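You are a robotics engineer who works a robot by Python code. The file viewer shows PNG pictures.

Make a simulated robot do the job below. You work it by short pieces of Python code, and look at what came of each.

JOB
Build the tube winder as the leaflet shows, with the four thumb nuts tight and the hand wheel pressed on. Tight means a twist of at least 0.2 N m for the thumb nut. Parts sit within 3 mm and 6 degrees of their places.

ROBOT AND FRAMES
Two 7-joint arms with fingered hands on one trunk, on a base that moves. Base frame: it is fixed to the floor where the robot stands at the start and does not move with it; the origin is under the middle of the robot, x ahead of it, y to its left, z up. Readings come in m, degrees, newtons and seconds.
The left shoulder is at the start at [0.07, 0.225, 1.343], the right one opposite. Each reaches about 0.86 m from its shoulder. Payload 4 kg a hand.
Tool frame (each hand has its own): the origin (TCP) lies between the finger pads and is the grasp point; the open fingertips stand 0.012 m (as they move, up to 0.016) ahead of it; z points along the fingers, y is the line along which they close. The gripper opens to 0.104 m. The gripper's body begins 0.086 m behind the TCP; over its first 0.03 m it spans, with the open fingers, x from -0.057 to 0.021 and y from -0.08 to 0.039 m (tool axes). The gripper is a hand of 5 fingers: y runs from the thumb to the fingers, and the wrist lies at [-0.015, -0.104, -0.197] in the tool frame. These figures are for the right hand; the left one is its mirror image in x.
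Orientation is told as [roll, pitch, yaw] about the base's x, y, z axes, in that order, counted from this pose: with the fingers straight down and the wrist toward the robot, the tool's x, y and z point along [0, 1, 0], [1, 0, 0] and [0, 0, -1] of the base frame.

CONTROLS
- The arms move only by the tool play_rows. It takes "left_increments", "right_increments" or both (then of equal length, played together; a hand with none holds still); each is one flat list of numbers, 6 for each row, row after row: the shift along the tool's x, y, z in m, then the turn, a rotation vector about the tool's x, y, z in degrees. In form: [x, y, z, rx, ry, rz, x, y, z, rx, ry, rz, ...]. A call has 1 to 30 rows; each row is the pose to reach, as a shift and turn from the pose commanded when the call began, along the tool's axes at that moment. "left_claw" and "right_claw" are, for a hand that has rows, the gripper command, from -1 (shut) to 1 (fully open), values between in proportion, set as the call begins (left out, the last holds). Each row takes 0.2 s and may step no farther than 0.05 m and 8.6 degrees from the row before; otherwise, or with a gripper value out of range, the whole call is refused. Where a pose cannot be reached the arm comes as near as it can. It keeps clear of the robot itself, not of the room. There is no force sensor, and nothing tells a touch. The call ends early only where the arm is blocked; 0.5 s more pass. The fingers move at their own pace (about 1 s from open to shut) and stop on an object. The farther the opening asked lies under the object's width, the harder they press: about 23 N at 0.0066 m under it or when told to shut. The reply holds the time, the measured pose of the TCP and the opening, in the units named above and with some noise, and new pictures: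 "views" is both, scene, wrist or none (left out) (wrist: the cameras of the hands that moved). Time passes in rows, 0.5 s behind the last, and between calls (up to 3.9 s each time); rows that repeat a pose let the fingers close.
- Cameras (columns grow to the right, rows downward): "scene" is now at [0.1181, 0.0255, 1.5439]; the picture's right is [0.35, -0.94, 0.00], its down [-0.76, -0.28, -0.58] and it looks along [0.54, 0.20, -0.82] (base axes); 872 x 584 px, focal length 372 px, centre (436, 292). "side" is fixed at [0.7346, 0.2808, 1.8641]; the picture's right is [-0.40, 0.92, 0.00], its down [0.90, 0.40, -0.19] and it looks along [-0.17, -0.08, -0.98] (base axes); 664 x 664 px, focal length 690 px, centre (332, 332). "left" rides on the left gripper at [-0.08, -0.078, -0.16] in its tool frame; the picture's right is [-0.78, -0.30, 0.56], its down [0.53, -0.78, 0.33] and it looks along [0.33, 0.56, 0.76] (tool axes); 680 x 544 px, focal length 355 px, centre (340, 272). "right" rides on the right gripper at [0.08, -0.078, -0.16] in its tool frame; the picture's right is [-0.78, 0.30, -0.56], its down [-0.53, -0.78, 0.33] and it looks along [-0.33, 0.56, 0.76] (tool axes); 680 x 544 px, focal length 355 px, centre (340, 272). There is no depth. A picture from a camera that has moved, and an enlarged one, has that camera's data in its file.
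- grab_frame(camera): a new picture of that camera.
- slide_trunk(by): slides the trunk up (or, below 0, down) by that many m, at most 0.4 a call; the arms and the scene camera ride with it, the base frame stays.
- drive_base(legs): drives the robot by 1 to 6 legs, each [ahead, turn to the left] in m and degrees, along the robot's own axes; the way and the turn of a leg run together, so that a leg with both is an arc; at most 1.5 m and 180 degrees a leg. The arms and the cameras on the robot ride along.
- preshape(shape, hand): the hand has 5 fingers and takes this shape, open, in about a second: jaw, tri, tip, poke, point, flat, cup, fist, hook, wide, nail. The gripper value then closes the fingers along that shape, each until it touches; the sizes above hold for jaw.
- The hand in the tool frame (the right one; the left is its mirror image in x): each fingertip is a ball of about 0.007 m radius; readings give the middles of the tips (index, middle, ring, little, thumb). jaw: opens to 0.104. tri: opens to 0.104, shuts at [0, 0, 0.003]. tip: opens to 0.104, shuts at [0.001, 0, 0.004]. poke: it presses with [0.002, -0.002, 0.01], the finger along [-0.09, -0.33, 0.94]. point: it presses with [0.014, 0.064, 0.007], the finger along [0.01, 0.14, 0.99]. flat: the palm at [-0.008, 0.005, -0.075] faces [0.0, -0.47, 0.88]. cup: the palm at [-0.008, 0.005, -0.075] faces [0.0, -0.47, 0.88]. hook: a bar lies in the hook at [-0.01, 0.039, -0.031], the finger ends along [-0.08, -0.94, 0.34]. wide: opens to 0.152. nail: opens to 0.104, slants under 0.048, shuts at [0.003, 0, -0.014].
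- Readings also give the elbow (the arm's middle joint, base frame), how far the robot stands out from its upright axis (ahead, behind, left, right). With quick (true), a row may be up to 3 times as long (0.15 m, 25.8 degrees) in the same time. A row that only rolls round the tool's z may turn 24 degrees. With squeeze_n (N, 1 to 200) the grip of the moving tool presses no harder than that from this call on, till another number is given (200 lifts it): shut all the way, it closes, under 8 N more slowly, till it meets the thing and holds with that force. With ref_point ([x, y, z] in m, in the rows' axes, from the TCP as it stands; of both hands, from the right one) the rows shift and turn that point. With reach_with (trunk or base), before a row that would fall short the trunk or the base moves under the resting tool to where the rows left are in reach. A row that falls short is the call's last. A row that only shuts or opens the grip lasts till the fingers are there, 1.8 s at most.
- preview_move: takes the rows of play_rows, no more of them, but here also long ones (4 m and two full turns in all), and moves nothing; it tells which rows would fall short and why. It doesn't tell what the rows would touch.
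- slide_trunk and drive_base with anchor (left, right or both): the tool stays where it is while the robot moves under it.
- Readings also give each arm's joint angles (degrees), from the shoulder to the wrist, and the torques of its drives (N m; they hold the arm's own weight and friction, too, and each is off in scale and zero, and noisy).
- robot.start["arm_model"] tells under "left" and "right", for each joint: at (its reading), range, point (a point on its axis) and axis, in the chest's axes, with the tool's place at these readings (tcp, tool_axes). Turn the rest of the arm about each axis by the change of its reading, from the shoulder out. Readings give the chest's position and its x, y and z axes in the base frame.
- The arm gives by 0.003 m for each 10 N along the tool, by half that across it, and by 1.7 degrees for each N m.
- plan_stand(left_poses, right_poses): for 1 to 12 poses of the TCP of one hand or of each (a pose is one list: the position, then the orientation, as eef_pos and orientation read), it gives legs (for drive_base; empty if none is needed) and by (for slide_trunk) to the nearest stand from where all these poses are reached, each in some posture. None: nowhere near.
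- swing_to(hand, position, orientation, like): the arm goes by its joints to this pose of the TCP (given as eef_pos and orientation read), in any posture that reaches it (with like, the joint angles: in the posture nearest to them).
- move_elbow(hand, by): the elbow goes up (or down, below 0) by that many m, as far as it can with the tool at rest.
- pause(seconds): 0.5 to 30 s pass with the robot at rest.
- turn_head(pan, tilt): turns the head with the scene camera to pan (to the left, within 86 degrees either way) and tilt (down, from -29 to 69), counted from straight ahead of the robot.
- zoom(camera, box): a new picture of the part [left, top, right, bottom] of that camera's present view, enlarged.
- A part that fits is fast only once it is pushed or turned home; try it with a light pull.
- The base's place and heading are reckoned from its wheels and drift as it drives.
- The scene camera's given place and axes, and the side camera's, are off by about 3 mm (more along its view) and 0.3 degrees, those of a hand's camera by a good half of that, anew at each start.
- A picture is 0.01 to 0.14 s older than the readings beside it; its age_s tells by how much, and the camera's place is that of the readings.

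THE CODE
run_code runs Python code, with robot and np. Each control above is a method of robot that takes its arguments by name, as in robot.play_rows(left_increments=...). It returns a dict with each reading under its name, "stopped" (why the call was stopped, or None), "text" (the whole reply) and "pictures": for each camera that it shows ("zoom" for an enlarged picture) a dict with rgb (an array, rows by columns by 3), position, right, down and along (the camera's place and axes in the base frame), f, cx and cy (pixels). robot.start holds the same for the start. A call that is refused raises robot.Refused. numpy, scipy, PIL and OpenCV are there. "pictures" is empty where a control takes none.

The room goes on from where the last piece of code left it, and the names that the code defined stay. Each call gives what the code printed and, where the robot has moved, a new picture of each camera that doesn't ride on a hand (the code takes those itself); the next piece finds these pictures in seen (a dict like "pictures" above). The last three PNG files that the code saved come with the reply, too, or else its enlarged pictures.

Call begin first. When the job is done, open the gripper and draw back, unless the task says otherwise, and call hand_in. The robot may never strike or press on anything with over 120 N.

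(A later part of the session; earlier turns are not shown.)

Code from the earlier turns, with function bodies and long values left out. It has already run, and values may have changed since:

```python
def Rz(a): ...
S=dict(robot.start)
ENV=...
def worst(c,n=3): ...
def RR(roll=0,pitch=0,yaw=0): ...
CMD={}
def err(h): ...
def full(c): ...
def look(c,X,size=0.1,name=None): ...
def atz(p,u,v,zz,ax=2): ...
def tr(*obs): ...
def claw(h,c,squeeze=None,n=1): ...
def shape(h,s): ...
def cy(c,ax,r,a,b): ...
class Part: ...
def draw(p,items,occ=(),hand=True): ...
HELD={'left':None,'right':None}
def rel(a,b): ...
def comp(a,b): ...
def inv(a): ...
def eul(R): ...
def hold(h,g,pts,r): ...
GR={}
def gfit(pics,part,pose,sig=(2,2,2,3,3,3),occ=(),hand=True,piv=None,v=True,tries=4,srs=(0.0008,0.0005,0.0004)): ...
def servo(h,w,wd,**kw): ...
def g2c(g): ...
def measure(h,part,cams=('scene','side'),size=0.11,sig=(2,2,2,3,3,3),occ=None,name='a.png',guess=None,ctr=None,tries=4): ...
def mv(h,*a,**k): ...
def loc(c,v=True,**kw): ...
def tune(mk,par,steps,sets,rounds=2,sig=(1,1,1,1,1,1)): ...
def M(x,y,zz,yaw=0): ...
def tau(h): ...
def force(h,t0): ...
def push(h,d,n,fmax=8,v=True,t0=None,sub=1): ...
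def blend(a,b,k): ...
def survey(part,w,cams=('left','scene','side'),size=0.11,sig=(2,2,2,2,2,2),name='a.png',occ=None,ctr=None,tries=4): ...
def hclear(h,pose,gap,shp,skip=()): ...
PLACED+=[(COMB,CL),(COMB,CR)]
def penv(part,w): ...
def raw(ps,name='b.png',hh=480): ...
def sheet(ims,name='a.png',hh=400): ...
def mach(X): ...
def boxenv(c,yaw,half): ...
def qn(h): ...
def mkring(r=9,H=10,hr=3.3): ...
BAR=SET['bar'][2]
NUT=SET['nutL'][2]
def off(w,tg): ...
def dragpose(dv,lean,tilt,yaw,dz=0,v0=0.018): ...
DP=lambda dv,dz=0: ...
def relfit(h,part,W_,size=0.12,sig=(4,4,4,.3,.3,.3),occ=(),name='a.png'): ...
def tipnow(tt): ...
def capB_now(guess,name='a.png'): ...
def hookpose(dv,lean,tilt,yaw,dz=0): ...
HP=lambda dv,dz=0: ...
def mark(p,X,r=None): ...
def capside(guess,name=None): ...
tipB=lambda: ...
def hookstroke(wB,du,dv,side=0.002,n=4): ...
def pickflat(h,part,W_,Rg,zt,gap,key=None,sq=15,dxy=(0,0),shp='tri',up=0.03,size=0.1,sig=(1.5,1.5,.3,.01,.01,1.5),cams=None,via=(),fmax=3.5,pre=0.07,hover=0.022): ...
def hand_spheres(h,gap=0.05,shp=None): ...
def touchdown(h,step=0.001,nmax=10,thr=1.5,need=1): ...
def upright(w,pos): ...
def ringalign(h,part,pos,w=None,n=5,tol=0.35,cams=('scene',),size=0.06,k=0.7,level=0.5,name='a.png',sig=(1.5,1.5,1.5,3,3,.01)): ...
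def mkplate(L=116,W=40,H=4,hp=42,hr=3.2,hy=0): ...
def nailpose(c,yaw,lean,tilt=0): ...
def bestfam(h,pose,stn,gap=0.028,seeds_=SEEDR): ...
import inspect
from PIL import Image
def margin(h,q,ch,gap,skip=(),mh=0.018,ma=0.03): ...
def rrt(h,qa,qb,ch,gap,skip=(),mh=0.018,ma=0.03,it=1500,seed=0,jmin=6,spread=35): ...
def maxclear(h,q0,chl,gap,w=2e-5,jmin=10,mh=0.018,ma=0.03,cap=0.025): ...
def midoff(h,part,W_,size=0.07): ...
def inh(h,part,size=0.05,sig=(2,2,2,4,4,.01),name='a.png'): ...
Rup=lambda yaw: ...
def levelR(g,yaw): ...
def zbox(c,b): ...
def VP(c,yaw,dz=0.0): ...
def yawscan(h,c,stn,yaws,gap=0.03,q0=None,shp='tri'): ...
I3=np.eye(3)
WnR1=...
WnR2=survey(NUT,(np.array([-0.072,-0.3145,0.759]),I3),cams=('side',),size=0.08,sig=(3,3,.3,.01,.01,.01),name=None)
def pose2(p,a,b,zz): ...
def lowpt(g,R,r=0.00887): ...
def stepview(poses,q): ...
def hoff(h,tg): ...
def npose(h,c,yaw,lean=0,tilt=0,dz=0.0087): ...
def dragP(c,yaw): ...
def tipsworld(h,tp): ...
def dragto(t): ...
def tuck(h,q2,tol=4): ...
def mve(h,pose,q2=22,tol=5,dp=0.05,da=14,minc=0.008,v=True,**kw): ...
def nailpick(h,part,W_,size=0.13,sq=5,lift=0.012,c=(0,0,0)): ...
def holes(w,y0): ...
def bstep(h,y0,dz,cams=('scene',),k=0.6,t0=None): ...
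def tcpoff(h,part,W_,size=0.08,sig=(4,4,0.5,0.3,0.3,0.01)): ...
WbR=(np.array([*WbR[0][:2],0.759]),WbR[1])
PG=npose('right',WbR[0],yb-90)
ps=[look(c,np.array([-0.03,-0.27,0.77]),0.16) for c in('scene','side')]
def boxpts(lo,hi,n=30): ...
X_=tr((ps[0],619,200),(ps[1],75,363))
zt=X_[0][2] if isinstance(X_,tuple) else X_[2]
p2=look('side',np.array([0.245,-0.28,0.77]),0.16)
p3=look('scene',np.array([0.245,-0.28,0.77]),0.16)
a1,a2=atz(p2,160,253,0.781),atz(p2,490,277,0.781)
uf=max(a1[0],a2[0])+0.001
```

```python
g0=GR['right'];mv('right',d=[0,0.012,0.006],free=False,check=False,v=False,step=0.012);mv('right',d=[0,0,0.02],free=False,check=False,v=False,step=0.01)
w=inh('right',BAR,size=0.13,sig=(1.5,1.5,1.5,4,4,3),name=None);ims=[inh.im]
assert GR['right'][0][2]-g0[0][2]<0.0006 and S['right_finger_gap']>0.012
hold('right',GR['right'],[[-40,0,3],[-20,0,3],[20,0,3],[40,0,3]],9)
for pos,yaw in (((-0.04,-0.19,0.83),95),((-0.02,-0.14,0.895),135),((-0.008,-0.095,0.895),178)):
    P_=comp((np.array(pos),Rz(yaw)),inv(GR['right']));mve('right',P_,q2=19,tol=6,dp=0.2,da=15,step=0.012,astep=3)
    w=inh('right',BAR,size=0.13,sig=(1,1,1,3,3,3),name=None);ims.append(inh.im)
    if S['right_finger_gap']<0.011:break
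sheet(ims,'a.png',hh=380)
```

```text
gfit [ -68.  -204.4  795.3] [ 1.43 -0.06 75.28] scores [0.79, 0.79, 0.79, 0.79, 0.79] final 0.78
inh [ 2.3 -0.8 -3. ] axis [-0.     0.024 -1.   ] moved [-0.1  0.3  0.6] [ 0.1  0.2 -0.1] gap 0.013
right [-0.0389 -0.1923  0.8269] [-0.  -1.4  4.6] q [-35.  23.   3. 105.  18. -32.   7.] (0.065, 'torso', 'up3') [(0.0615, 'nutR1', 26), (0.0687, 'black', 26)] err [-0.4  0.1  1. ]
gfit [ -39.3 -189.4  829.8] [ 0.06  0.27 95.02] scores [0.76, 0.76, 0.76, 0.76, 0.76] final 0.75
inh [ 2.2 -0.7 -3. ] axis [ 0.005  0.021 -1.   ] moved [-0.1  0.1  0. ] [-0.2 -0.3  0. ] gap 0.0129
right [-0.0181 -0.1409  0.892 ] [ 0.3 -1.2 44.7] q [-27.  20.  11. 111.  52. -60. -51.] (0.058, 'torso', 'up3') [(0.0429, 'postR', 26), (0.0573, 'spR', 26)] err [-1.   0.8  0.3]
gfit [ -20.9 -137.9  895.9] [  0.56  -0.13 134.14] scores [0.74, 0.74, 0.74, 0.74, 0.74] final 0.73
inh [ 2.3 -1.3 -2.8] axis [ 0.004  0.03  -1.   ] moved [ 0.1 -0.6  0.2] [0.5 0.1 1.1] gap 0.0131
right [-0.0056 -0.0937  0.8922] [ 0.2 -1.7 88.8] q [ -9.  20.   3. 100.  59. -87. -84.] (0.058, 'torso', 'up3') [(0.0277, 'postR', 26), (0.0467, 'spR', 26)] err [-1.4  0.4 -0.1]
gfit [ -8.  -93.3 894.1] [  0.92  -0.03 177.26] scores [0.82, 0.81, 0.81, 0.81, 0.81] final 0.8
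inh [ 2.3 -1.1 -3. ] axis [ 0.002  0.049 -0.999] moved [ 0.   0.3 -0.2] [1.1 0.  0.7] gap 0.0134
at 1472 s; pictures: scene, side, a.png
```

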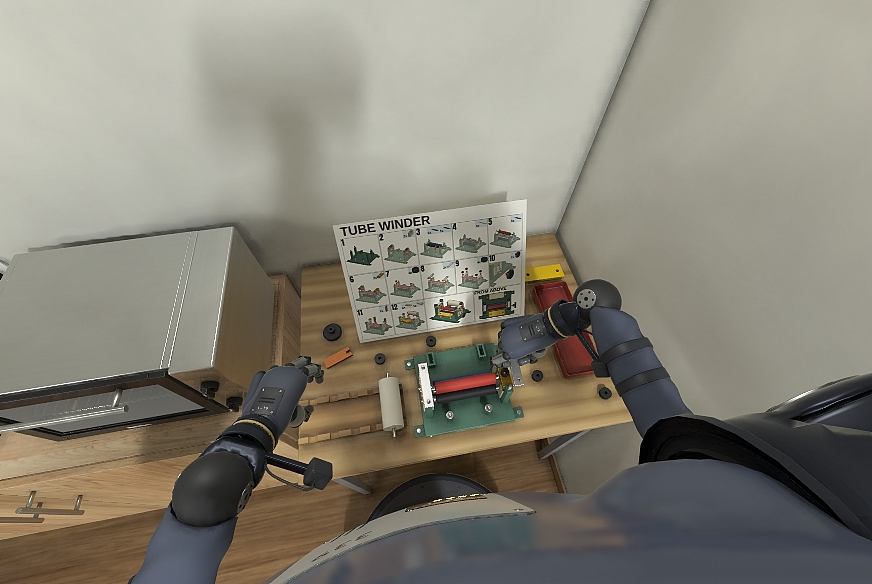

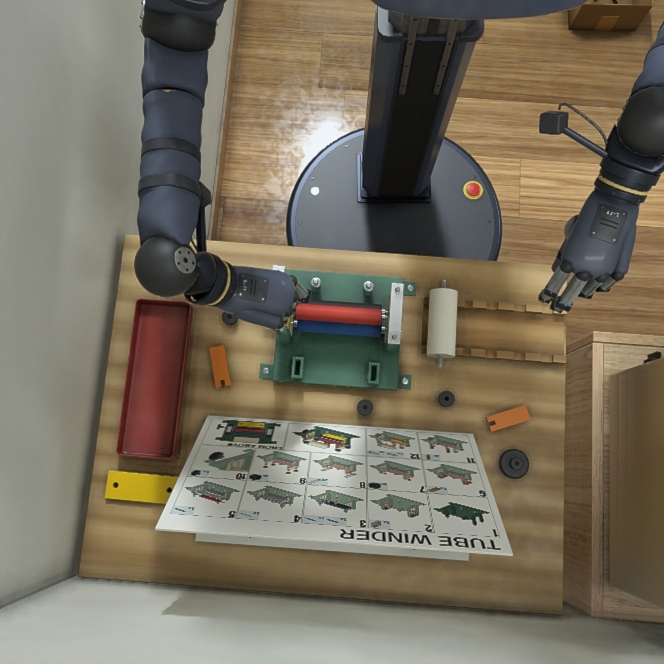

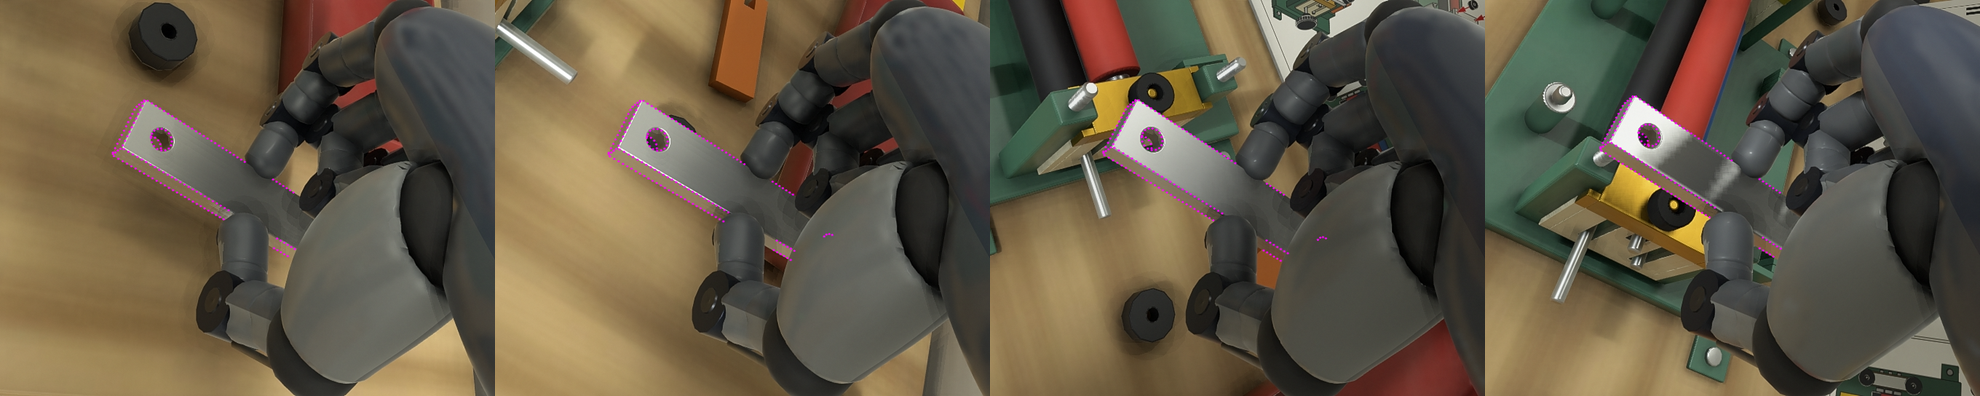

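```python
HELD['right']=None
GR['right']=(GR['right'][0],GR['right'][1]@Rz(180))
tg=M(0,-84,117);w=comp(CMD['right'],GR['right']);servo('right',w,M(0,-84,122),v=False)
w=measure('right',BAR,cams=('scene','side'),size=0.13,sig=(1.5,1.5,1.5,2,2,2));print(off(w,tg))
for i in range(3):
    servo('right',w,blend(w,tg,1 if i==0 else 0.7),v=False);w=measure('right',BAR,cams=('scene','side'),size=0.13,sig=(1.5,1.5,1.5,2,2,2));print(off(w,tg),holes(w,-84))
    if np.abs(np.array(holes(w,-84))[:,:2]).max()<0.55:break
```

```text
gfit [-10.  -83.3 881.7] [-0.56 -0.28  0.32] scores [0.77, 0.77, 0.77, 0.77] final 0.76
(array([-1.75,  0.14,  6.67]), array([-0.56, -0.28,  0.08]))
gfit [ -8.7 -83.5 875.5] [-0.03  0.17  0.26] scores [0.74, 0.74, 0.74, 0.74] final 0.73
(array([-0.5 , -0.01,  0.49]), array([-0.03,  0.17,  0.02])) [[-0.4, 0.0, 117.6], [-0.6, 0.0, 117.4]]
gfit [ -8.3 -83.5 875.1] [ 0.02 -0.12  1.09] scores [0.74, 0.74, 0.74, 0.74] final 0.73
(array([-0.09, -0.1 ,  0.1 ]), array([ 0.02, -0.11,  0.84])) [[0.0, -0.6, 117.0], [-0.2, 0.4, 117.2]]
gfit [ -8.2 -83.7 874.5] [ 0.11 -0.13  0.88] scores [0.76, 0.76, 0.76, 0.76] final 0.75
(array([ 0.04, -0.29, -0.5 ]), array([ 0.11, -0.13,  0.64])) [[0.1, -0.7, 116.4], [-0.1, 0.1, 116.6]]
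at 1475 s; pictures: scene, side, a.png
```

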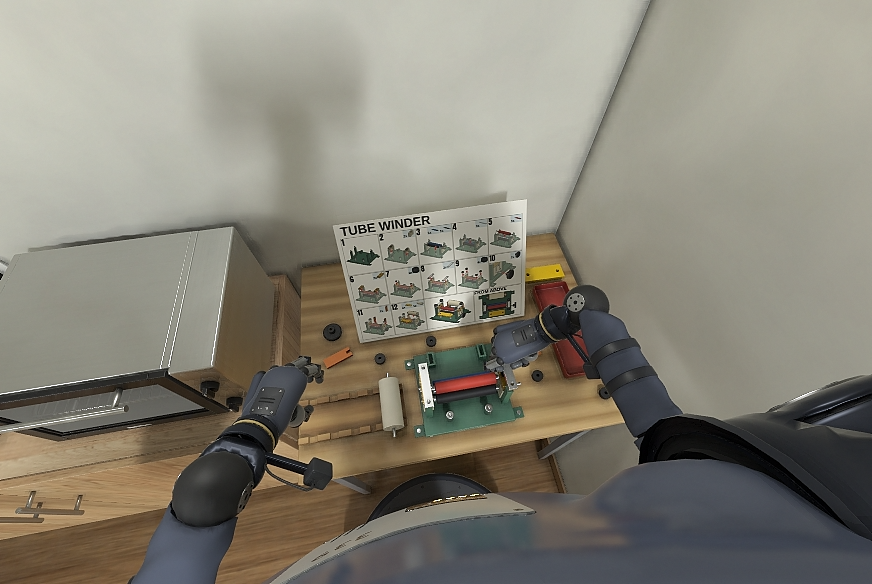

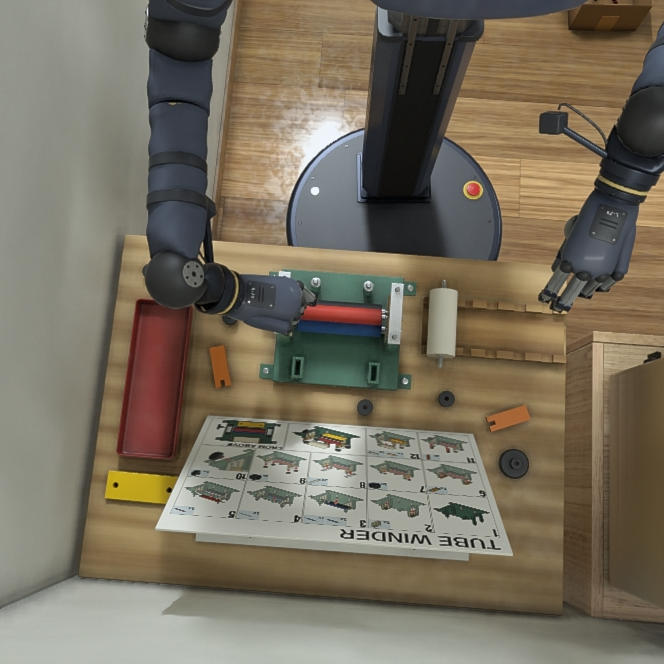

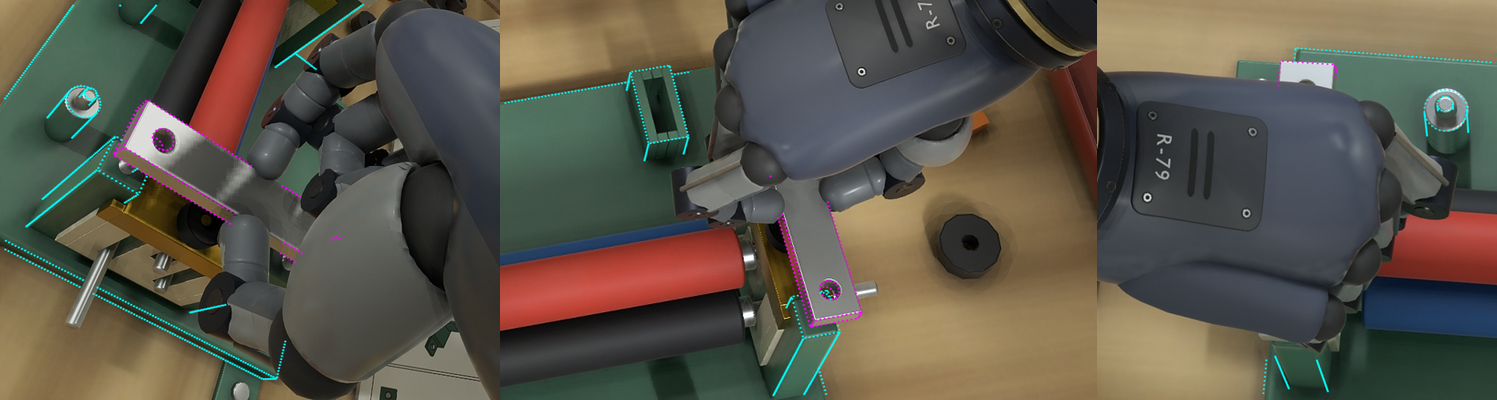

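```python
servo('right',w,blend(w,M(0,-84,115.5),0.8),v=False);w=measure('right',BAR,cams=('scene',),size=0.13,sig=(1,1,1,2,2,2));print(holes(w,-84))
bstep.w=w;t0=tau('right')
for i in range(3):
    w=bstep('right',-84,-0.002,t0=t0,k=0.5)
    if abs(off(w,tg)[1][1])>2.5:break
```

```text
gfit [ -8.1 -83.  873.2] [ 0.01 -0.02  0.44] scores [0.8, 0.8, 0.8, 0.79] final 0.79
[[0.2, 0.3, 115.1], [0.0, 0.6, 115.1]]
gfit [ -7.9 -83.3 871.9] [ 0.05 -0.1   0.41] scores [0.78, 0.78, 0.78] final 0.76
[[0.4, 0.1, 113.8], [0.2, 0.3, 113.9]] roll [ 0.05 -0.09  0.17] inhand moved [-0.1  0.   0. ] F [-0.4 -1.3  0.5] err [0.3 1.2 0.8] 0.0133
gfit [ -7.8 -83.3 870.2] [-0.05 -0.3   0.27] scores [0.78, 0.78, 0.78] final 0.76
[[0.5, 0.1, 111.9], [0.3, 0.1, 112.3]] roll [-0.06 -0.3   0.03] inhand moved [-0.  -0.2 -0.3] F [-0.3 -1.3  0.5] err [0.3 0.6 0.5] 0.0133
gfit [ -7.4 -83.2 867.8] [ 0.01 -0.02  0.52] scores [0.79, 0.79, 0.79] final 0.76
[[0.9, 0.1, 109.8], [0.7, 0.4, 109.8]] roll [ 0.   -0.02  0.28] inhand moved [-0.   0.2  0.3] F [-0.3 -1.3  0.4] err [0.8 1.5 0.1] 0.0133
at 1477 s; pictures: scene, side, a.png
```

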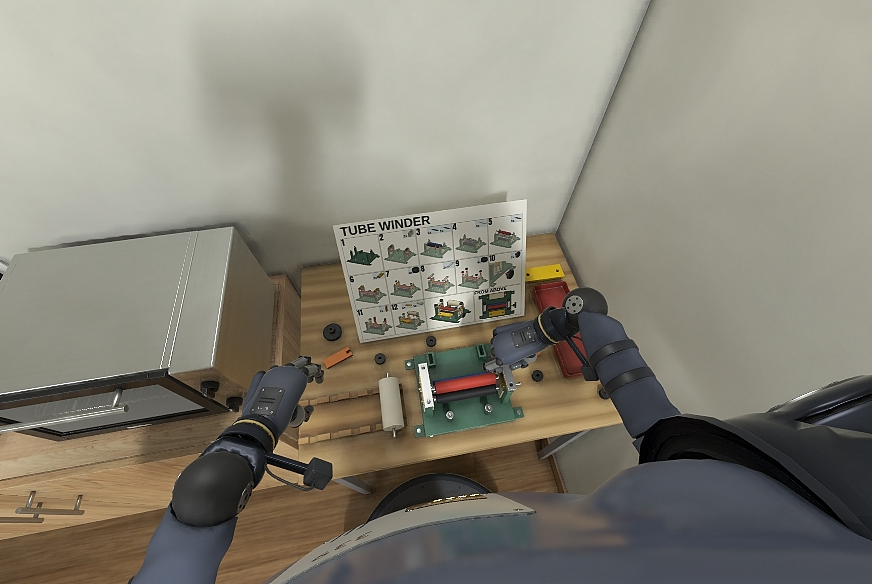

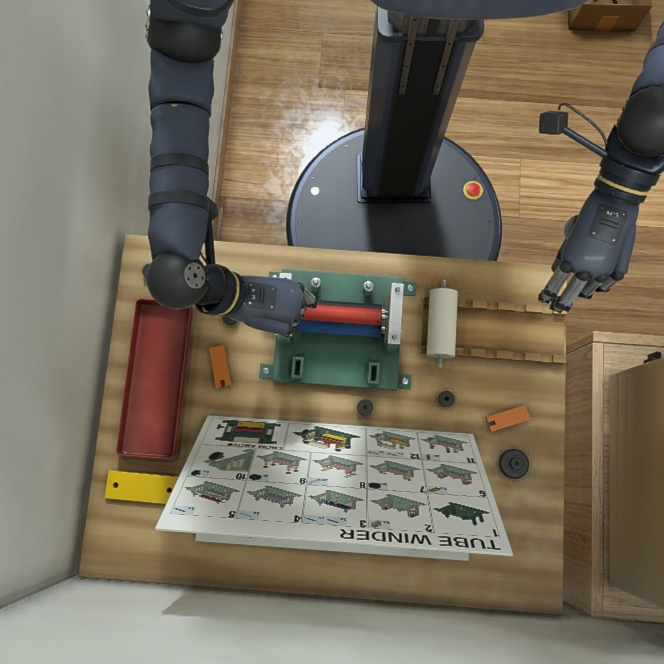

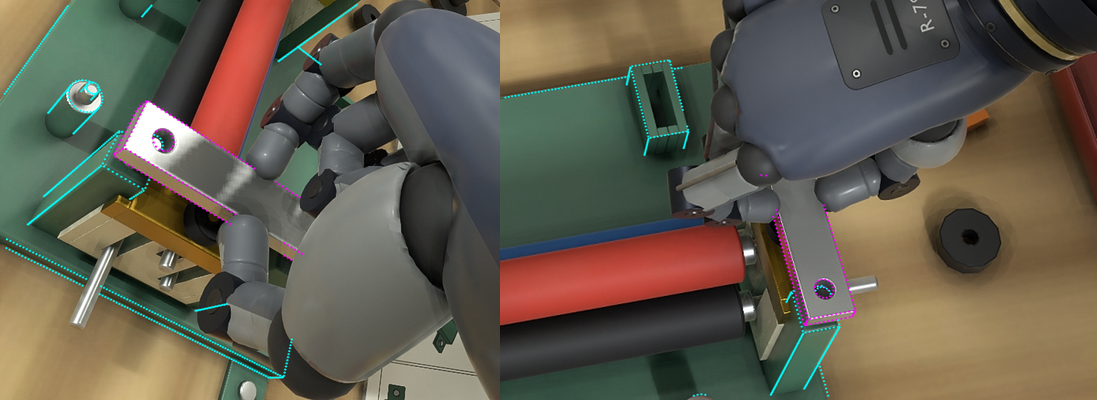

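```python
for i in range(5):
    zb=mach(w[0])[2];dz=-min(0.0035,(zb-95.5)/1000)
    w=bstep('right',-84,dz,t0=t0,k=0.35)
    if force('right',t0)[2]>3.5 or mach(w[0])[2]<96.8:break
```

```text
gfit [ -8.2 -83.  864.3] [0.2  0.2  0.45] scores [0.8, 0.8, 0.8] final 0.79
[[0.1, 0.4, 106.4], [-0.1, 0.6, 106.2]] roll [0.2  0.2  0.21] inhand moved [-0.   0.1  0.2] F [ 2.1 -1.  -0.1] err [-0.5  0.7 -0.3] 0.0133
gfit [ -8.8 -84.1 861.2] [-0.04  0.    0.32] scores [0.79, 0.78, 0.78] final 0.77
[[-0.5, -0.6, 103.2], [-0.7, -0.6, 103.2]] roll [-0.05  0.01  0.08] inhand moved [ 0.3 -0.1 -0.3] F [ 0.1 -1.3 -0. ] err [-0.6  0.4  0.6] 0.0133
gfit [ -8.4 -83.  857.6] [-0.23 -0.34  0.13] scores [0.77, 0.77, 0.77] final 0.76
[[-0.1, 0.5, 99.3], [-0.3, 0.4, 99.7]] roll [-0.24 -0.34 -0.11] inhand moved [-0.2 -0.1 -0.2] F [-0.6 -1.6  0.6] err [-0.2 -0.4 -0.2] 0.0133
gfit [ -8.5 -83.7 854.7] [-0.63 -0.53  0.16] scores [0.77, 0.77, 0.77] final 0.75
[[-0.2, -0.2, 96.3], [-0.4, -0.3, 97.0]] roll [-0.63 -0.53 -0.08] inhand moved [ 0.   0.  -0.2] F [ 2.  -0.8 -0.2] err [-0.1  1.2  0.9] 0.0133
at 1479 s; pictures: scene, side, a.png
```

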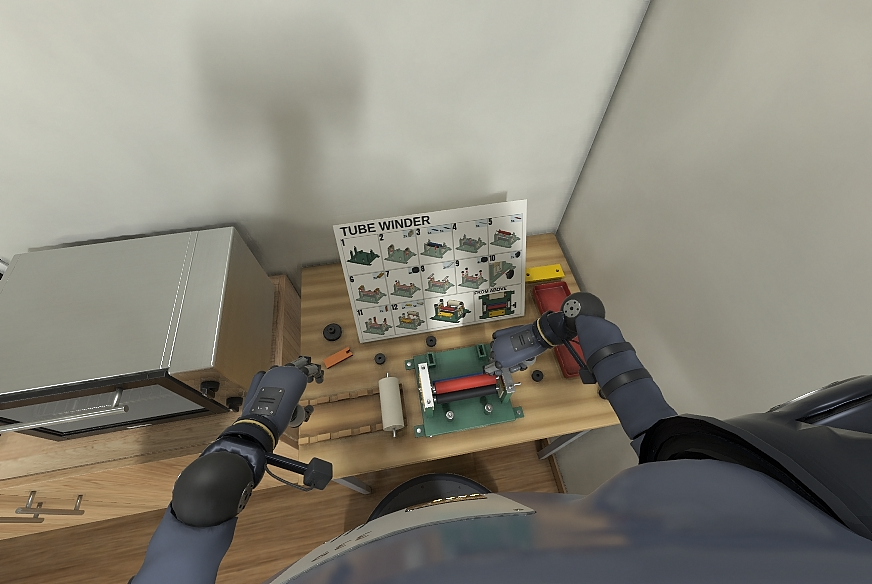

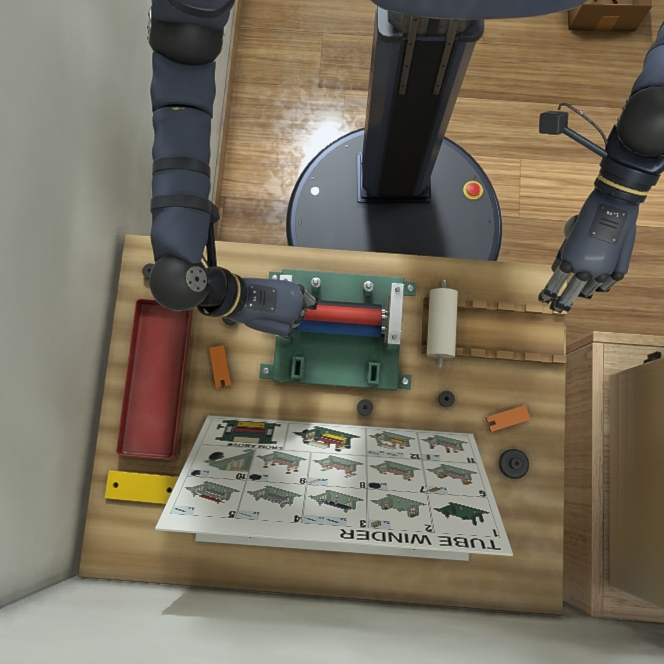

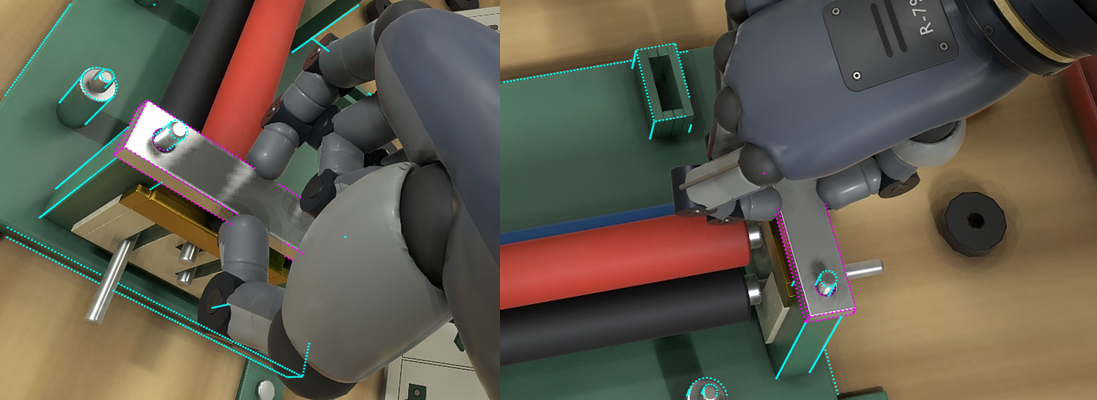

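```python
ok=push('right',[0,0,-0.001],1,fmax=9,v=False)
claw('right',g2c(0.028),n=3)
mv('right',d=[0,0,0.05],step=0.01,free=False,check=False)
WBR=survey(BAR,M(0,-84,96),cams=('right','scene'),size=0.13,sig=(1,1,1,1,1,1));print(holes(WBR,-84),eul(WBR[1]))
PLACED.append((BAR,WBR));ENV['BarR']=penv(BAR,WBR)
WnR1=survey(NUT,WnR1,cams=('right','scene'),size=0.05,sig=(3,3,.5,.01,.01,.01),name=None)
raw(survey.pics+[look('right',M(-36,-84,107)[0],0.025)],'b.png',hh=500)
```

```text
right [-0.0042 -0.0826  0.8982] [ 0.5 -3.3 90.5] err [-0.7 -1.4  0.5] [0.08 0.05 0.27] gap 0.0276 q [ -8  20   2 100  61 -88 -85] [(0.035, 'postR', 'hand19'), (0.053, 'spR', 'hand19')]
gfit [ -8.2 -84.  852.5] [0.06 0.2  0.59] scores [0.77, 0.77, 0.77, 0.77] final 0.77
[[0.1, -0.7, 94.5], [-0.1, -0.3, 94.3]] [0.06 0.2  0.59]
gfit [  -3.4 -176.5  758.3] [-0.  0. -0.] scores [0.56, 0.56, 0.56, 0.56] final 0.55
at 1486 s; pictures: scene, side, a.png, b.png
```

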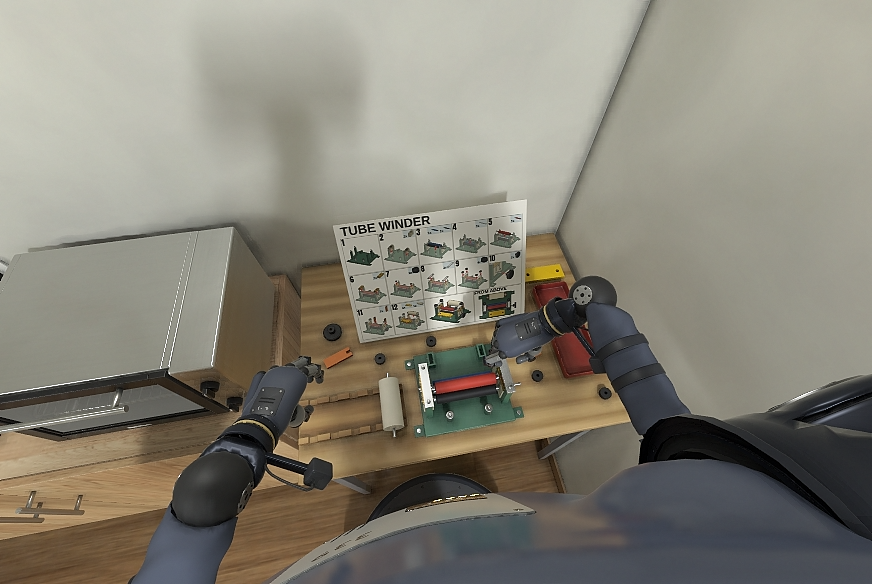

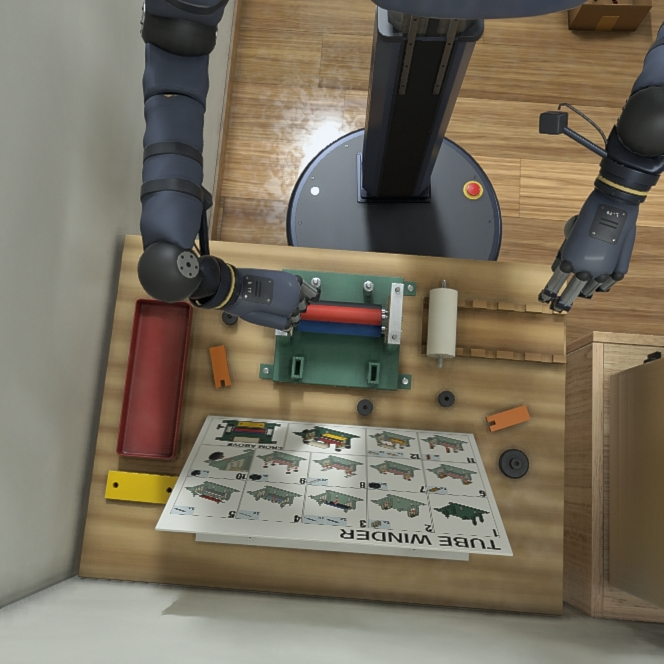

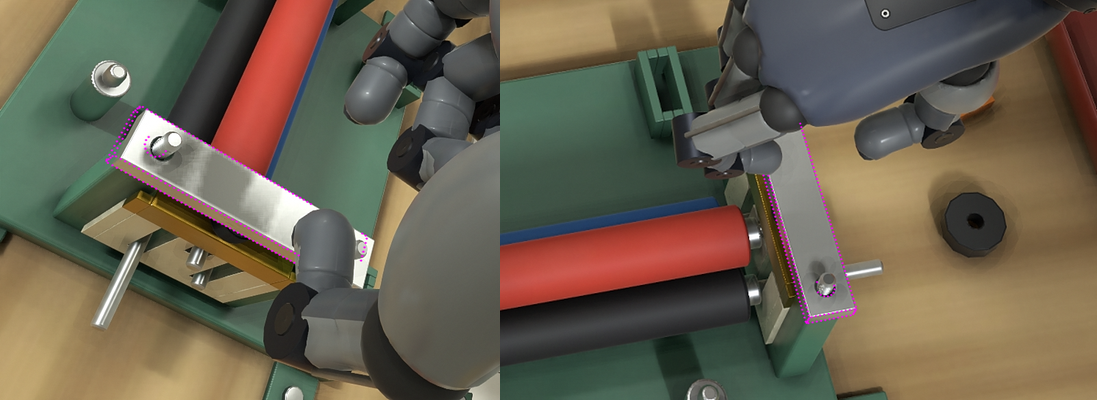

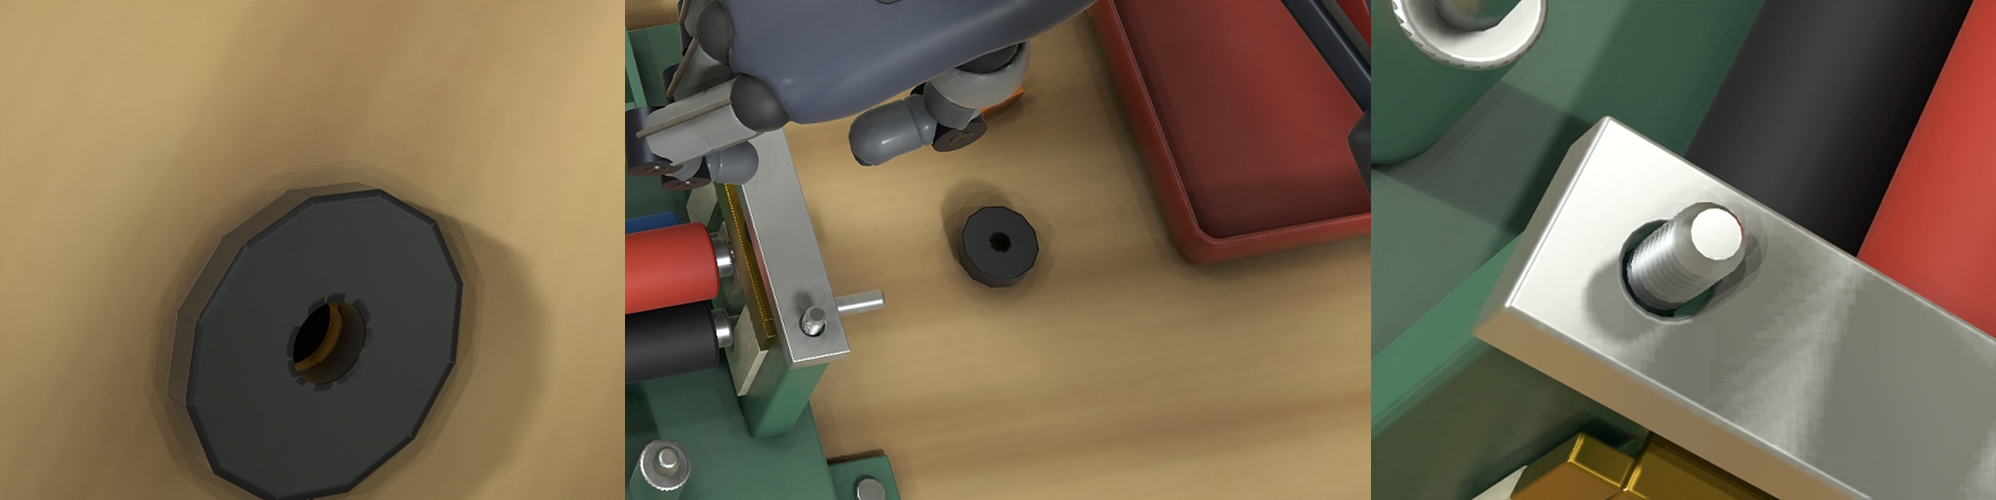

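```python
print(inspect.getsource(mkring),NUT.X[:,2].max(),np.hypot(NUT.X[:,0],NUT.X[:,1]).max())
WnR1=(np.array([*WnR1[0][:2],0.759]),I3);fn=ENV.pop('nutR1')
for yaw in (0,20,40,60,90):print(yaw,worst(hclear('right',(WnR1[0]+[0,0,0.014],RR(0,0,yaw)),0.04,'tri',('table','other')),3))
ENV['nutR1']=fn
shape('right','tri');claw('right',g2c(0.04),n=3)
mve('right',(np.array([-0.003,-0.17,0.90]),RR(0,0,25)),q2=20,tol=6,dp=0.1,da=17)
mve('right',(WnR1[0]+[0,0,0.05],RR(0,0,20)),q2=20,tol=6,dp=0.1)
for c in('right','scene'):loc(c,v=False)
ps=[look(c,WnR1[0]+[0,0,0.007],0.045) for c in('right','scene','side')];w=gfit(ps,NUT,WnR1,sig=(3,3,.5,.01,.01,.01),occ=[])
sheet([draw(p,[(NUT,w)]) for p in ps],'a.png',hh=520)
```

```text
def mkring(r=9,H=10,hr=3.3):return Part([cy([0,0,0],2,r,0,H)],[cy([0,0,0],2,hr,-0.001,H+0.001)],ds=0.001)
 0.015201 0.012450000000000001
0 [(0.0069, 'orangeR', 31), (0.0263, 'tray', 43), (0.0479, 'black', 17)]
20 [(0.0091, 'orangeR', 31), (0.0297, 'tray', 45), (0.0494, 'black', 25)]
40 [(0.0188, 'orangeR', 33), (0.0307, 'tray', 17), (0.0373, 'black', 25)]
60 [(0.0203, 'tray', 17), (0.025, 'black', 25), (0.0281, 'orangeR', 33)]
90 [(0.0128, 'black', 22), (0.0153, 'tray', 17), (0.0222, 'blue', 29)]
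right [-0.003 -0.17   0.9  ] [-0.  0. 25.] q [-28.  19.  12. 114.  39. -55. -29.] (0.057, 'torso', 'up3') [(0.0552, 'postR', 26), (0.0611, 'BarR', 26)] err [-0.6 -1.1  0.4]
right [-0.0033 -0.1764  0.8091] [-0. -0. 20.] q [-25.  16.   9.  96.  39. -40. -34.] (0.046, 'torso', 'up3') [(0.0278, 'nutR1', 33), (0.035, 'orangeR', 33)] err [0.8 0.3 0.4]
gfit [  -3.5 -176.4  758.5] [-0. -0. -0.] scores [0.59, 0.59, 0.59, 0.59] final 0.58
at 1495 s; pictures: scene, side, a.png
```

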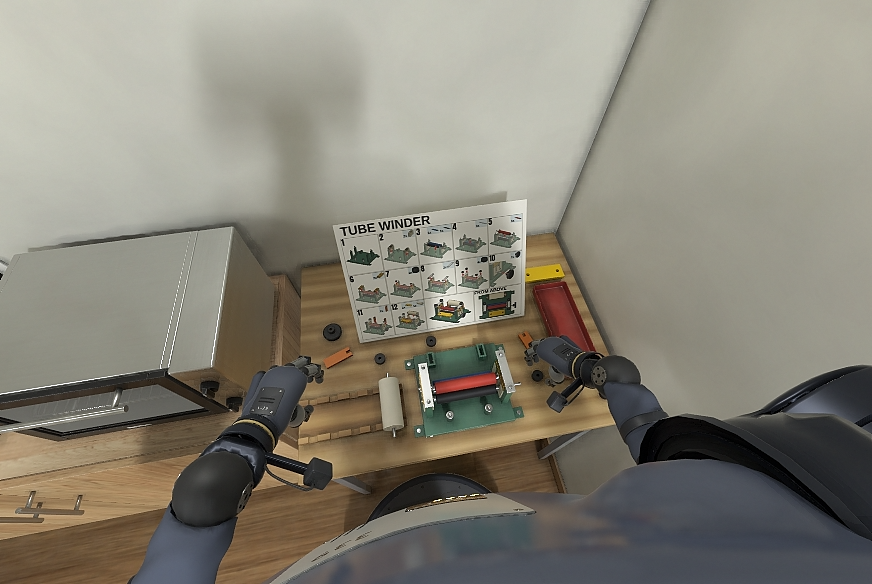

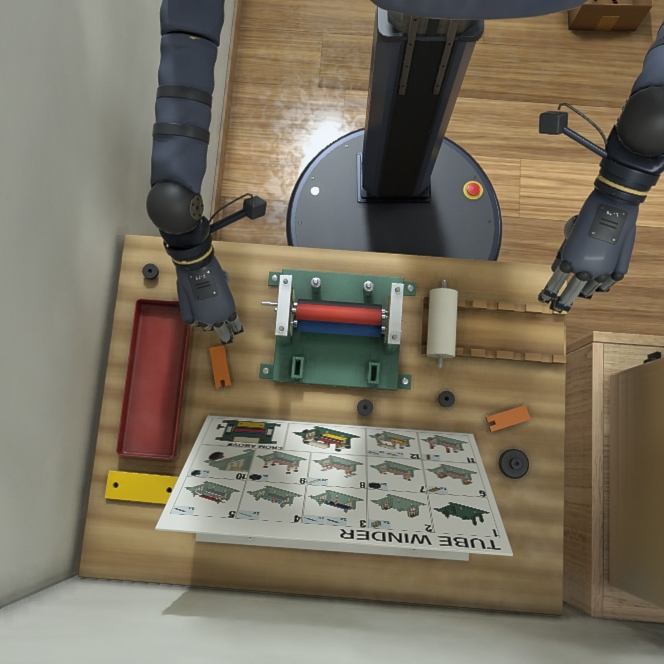

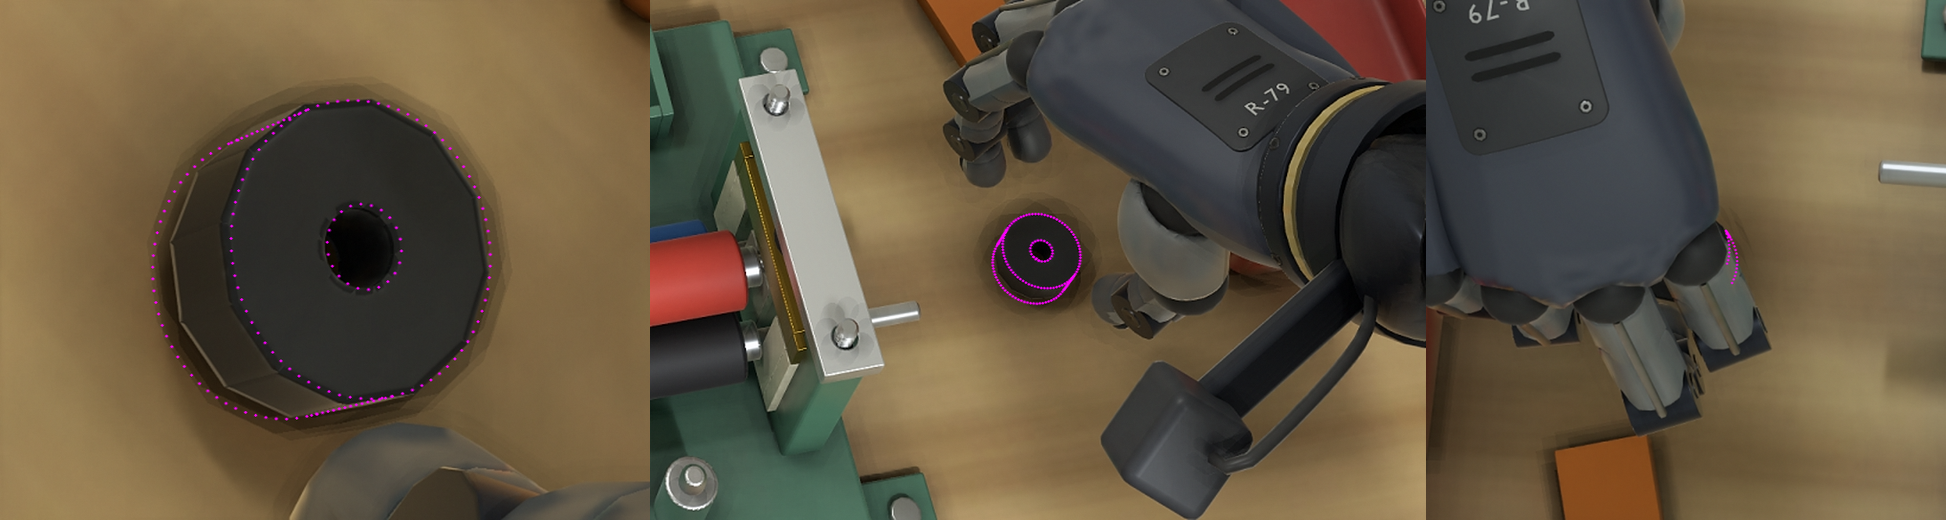

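```python
def mknut(r=12.25,z0=4,H=14.5,hr=3.3,rc=6):return Part([cy([0,0,0],2,r,z0,H),cy([0,0,0],2,rc,0,z0+0.01)],[cy([0,0,0],2,hr,-0.001,H+0.001)],ds=0.001)
ps2=[look('side',WnR2[0]+[0,0,0.007],0.05),look('scene',WnR2[0]+[0,0,0.007],0.05)]
r_=tune(mknut,dict(r=12.25,z0=4,H=14.5,hr=3.3),dict(r=0.15,z0=0.6,H=0.4,hr=0.15),[(ps[:2],(np.array([*w[0][:2],0.7588]),I3),[])],sig=(1,1,.1,.01,.01,.01));print(r_)
```

```text
{'r': 12.55, 'z0': 4.0, 'H': 14.1, 'hr': 3.45} 0.761
{'r': 12.62, 'z0': 4.3, 'H': 13.9, 'hr': 3.38} 0.775
({'r': 12.62, 'z0': 4.3, 'H': 13.9, 'hr': 3.38}, [(array([-0.0034, -0.1764,  0.7588]), array([[ 1., -0., -0.],
       [ 0.,  1.,  0.],
       [ 0., -0.,  1.]]))])
at 1495 s; pictures: 5104_zoom.png, 5106_zoom.png
```

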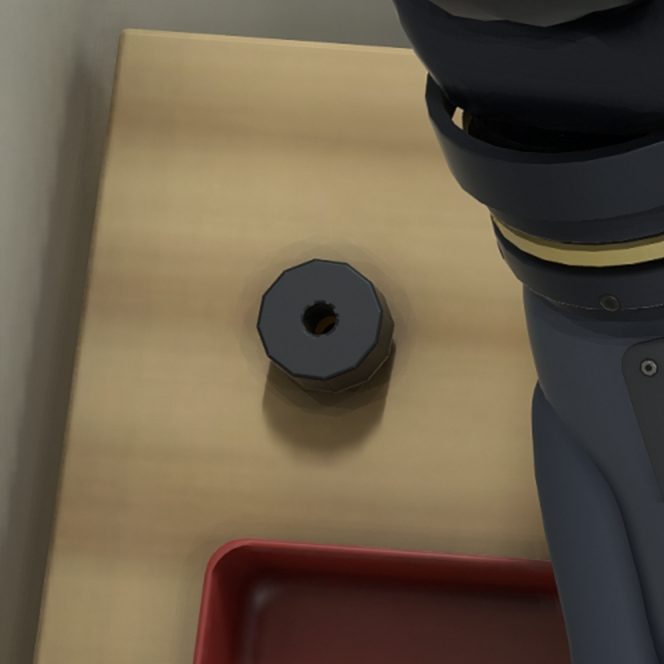

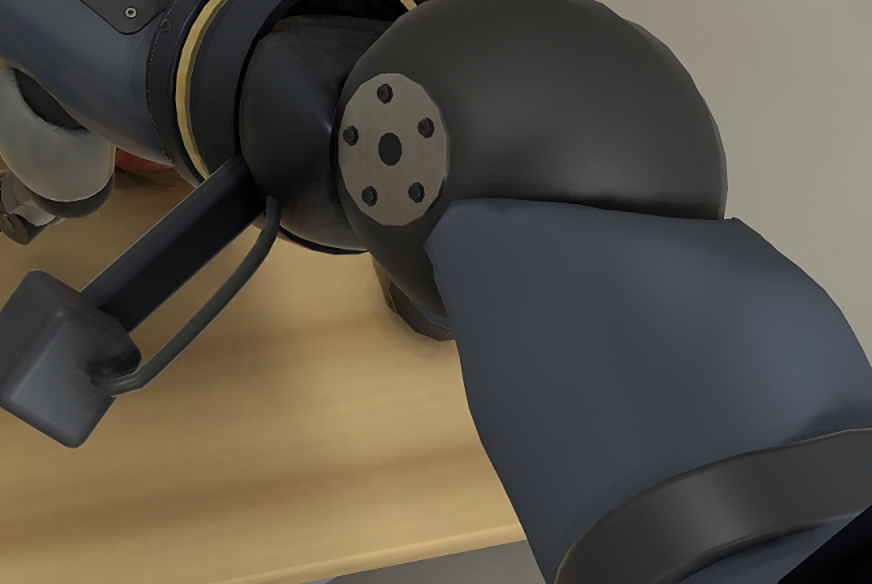

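```python
NUT=mknut(**r_[0]);WnR1=(np.array([-0.0034,-0.1764,0.7588]),I3);ENV.pop('nutR1')
def tripick(h,part,W_,yaw,sq=10,size=0.06,lift=0.012,zt=0.0137):
    mv(h,W_[0]+[0,0,0.03],RR(0,0,yaw),step=0.012,minc=0.003,v=False)
    d=tcpoff(h,part,W_,size=size)
    mv(h,d=[-d[0],-d[1],zt+0.005-d[2]],step=0.006,free=False,check=False,v=False)
    d=tcpoff(h,part,W_,size=size)
    ok=push(h,[-d[0]*0.7,-d[1]*0.7,zt-0.0025-d[2]],4,fmax=3.5,v=False);d=tcpoff(h,part,W_,size=size)
    e=err(h)[0][2];mv(h,d=[0,0,np.clip((e-0.8)/1000,0,0.003)],free=False,check=False,v=False)
    print('gap',claw(h,-1,squeeze=sq,n=4),np.array(S[h+'_fingertips'])[[0,1,4]].tolist(),err(h)[0])
    tp=relfit(h,part,W_,size=size,sig=(4,4,.5,.01,.01,.01),name=None);GR[h]=rel(tp,W_)
    mv(h,d=[0,0,lift],free=False,check=False,v=False,step=0.004)
    return inh(h,part,size=size,sig=(1.5,1.5,1.5,4,4,.01))
mve('right',(WnR1[0]+[0,0,0.045],RR(0,0,45)),q2=20,tol=6)
w=tripick('right',NUT,WnR1,45)
```

```text
right [-0.0034 -0.1765  0.8038] [ 0.  0. 45.] q [-19.  19.  10.  89.  58. -53. -67.] (0.056, 'torso', 'up3') [(0.0332, 'black', 26), (0.0348, 'table', 33)] err [0.  1.6 0.6]
gfit [  -3.2 -177.   758.7] [-0.06 -0.05  0.  ] scores [0.66, 0.65, 0.65, 0.65, 0.65, 0.65] final 0.65
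true-cmd [-0.9  2.1 -1.3]
tcp-part [-0.9  2.1 28.8] [0.3 0.  0.4]
gfit [  -3.1 -177.   758.6] [ 0.04 -0.06 -0.  ] scores [0.65, 0.65, 0.65, 0.65, 0.65, 0.64] final 0.64
true-cmd [-0.9  1.8 -1.4]
tcp-part [ 0.  -0.3 18.6] [-1.2 -1.5 -1.4]
gfit [  -3.4 -176.8  758.9] [-0.04 -0.03  0.  ] scores [0.65, 0.65, 0.65, 0.64, 0.64, 0.64] final 0.65
true-cmd [-1.   1.5  0.5]
tcp-part [-0.1 -0.4 13.1] [ 0.5 -1.4 -0.7]
gap 0.0166 [[0.0092, 0.0136, 0.0047], [-0.0087, 0.0135, 0.0039], [0.0002, -0.0199, 0.0035]] [-0.4  0.2 -0.1]
gfit [  -5.7 -179.   758.7] [-0. -0.  0.] scores [0.59, 0.59, 0.59, 0.59, 0.59, 0.59] final 0.58
true-cmd [1.6 3.7 1.1]
gfit [  -4.2 -179.3  769.8] [-3.53  0.8  -0.08] scores [0.62, 0.61, 0.61, 0.61, 0.6] final 0.61
inh [ 0.3 -2.6 13.1] axis [ 0.035  0.051 -0.998] moved [-0.1  0.4 -0.6] [ 3.1 -1.7  0. ] gap 0.0167
at 1505 s; pictures: scene, side, a.png
```

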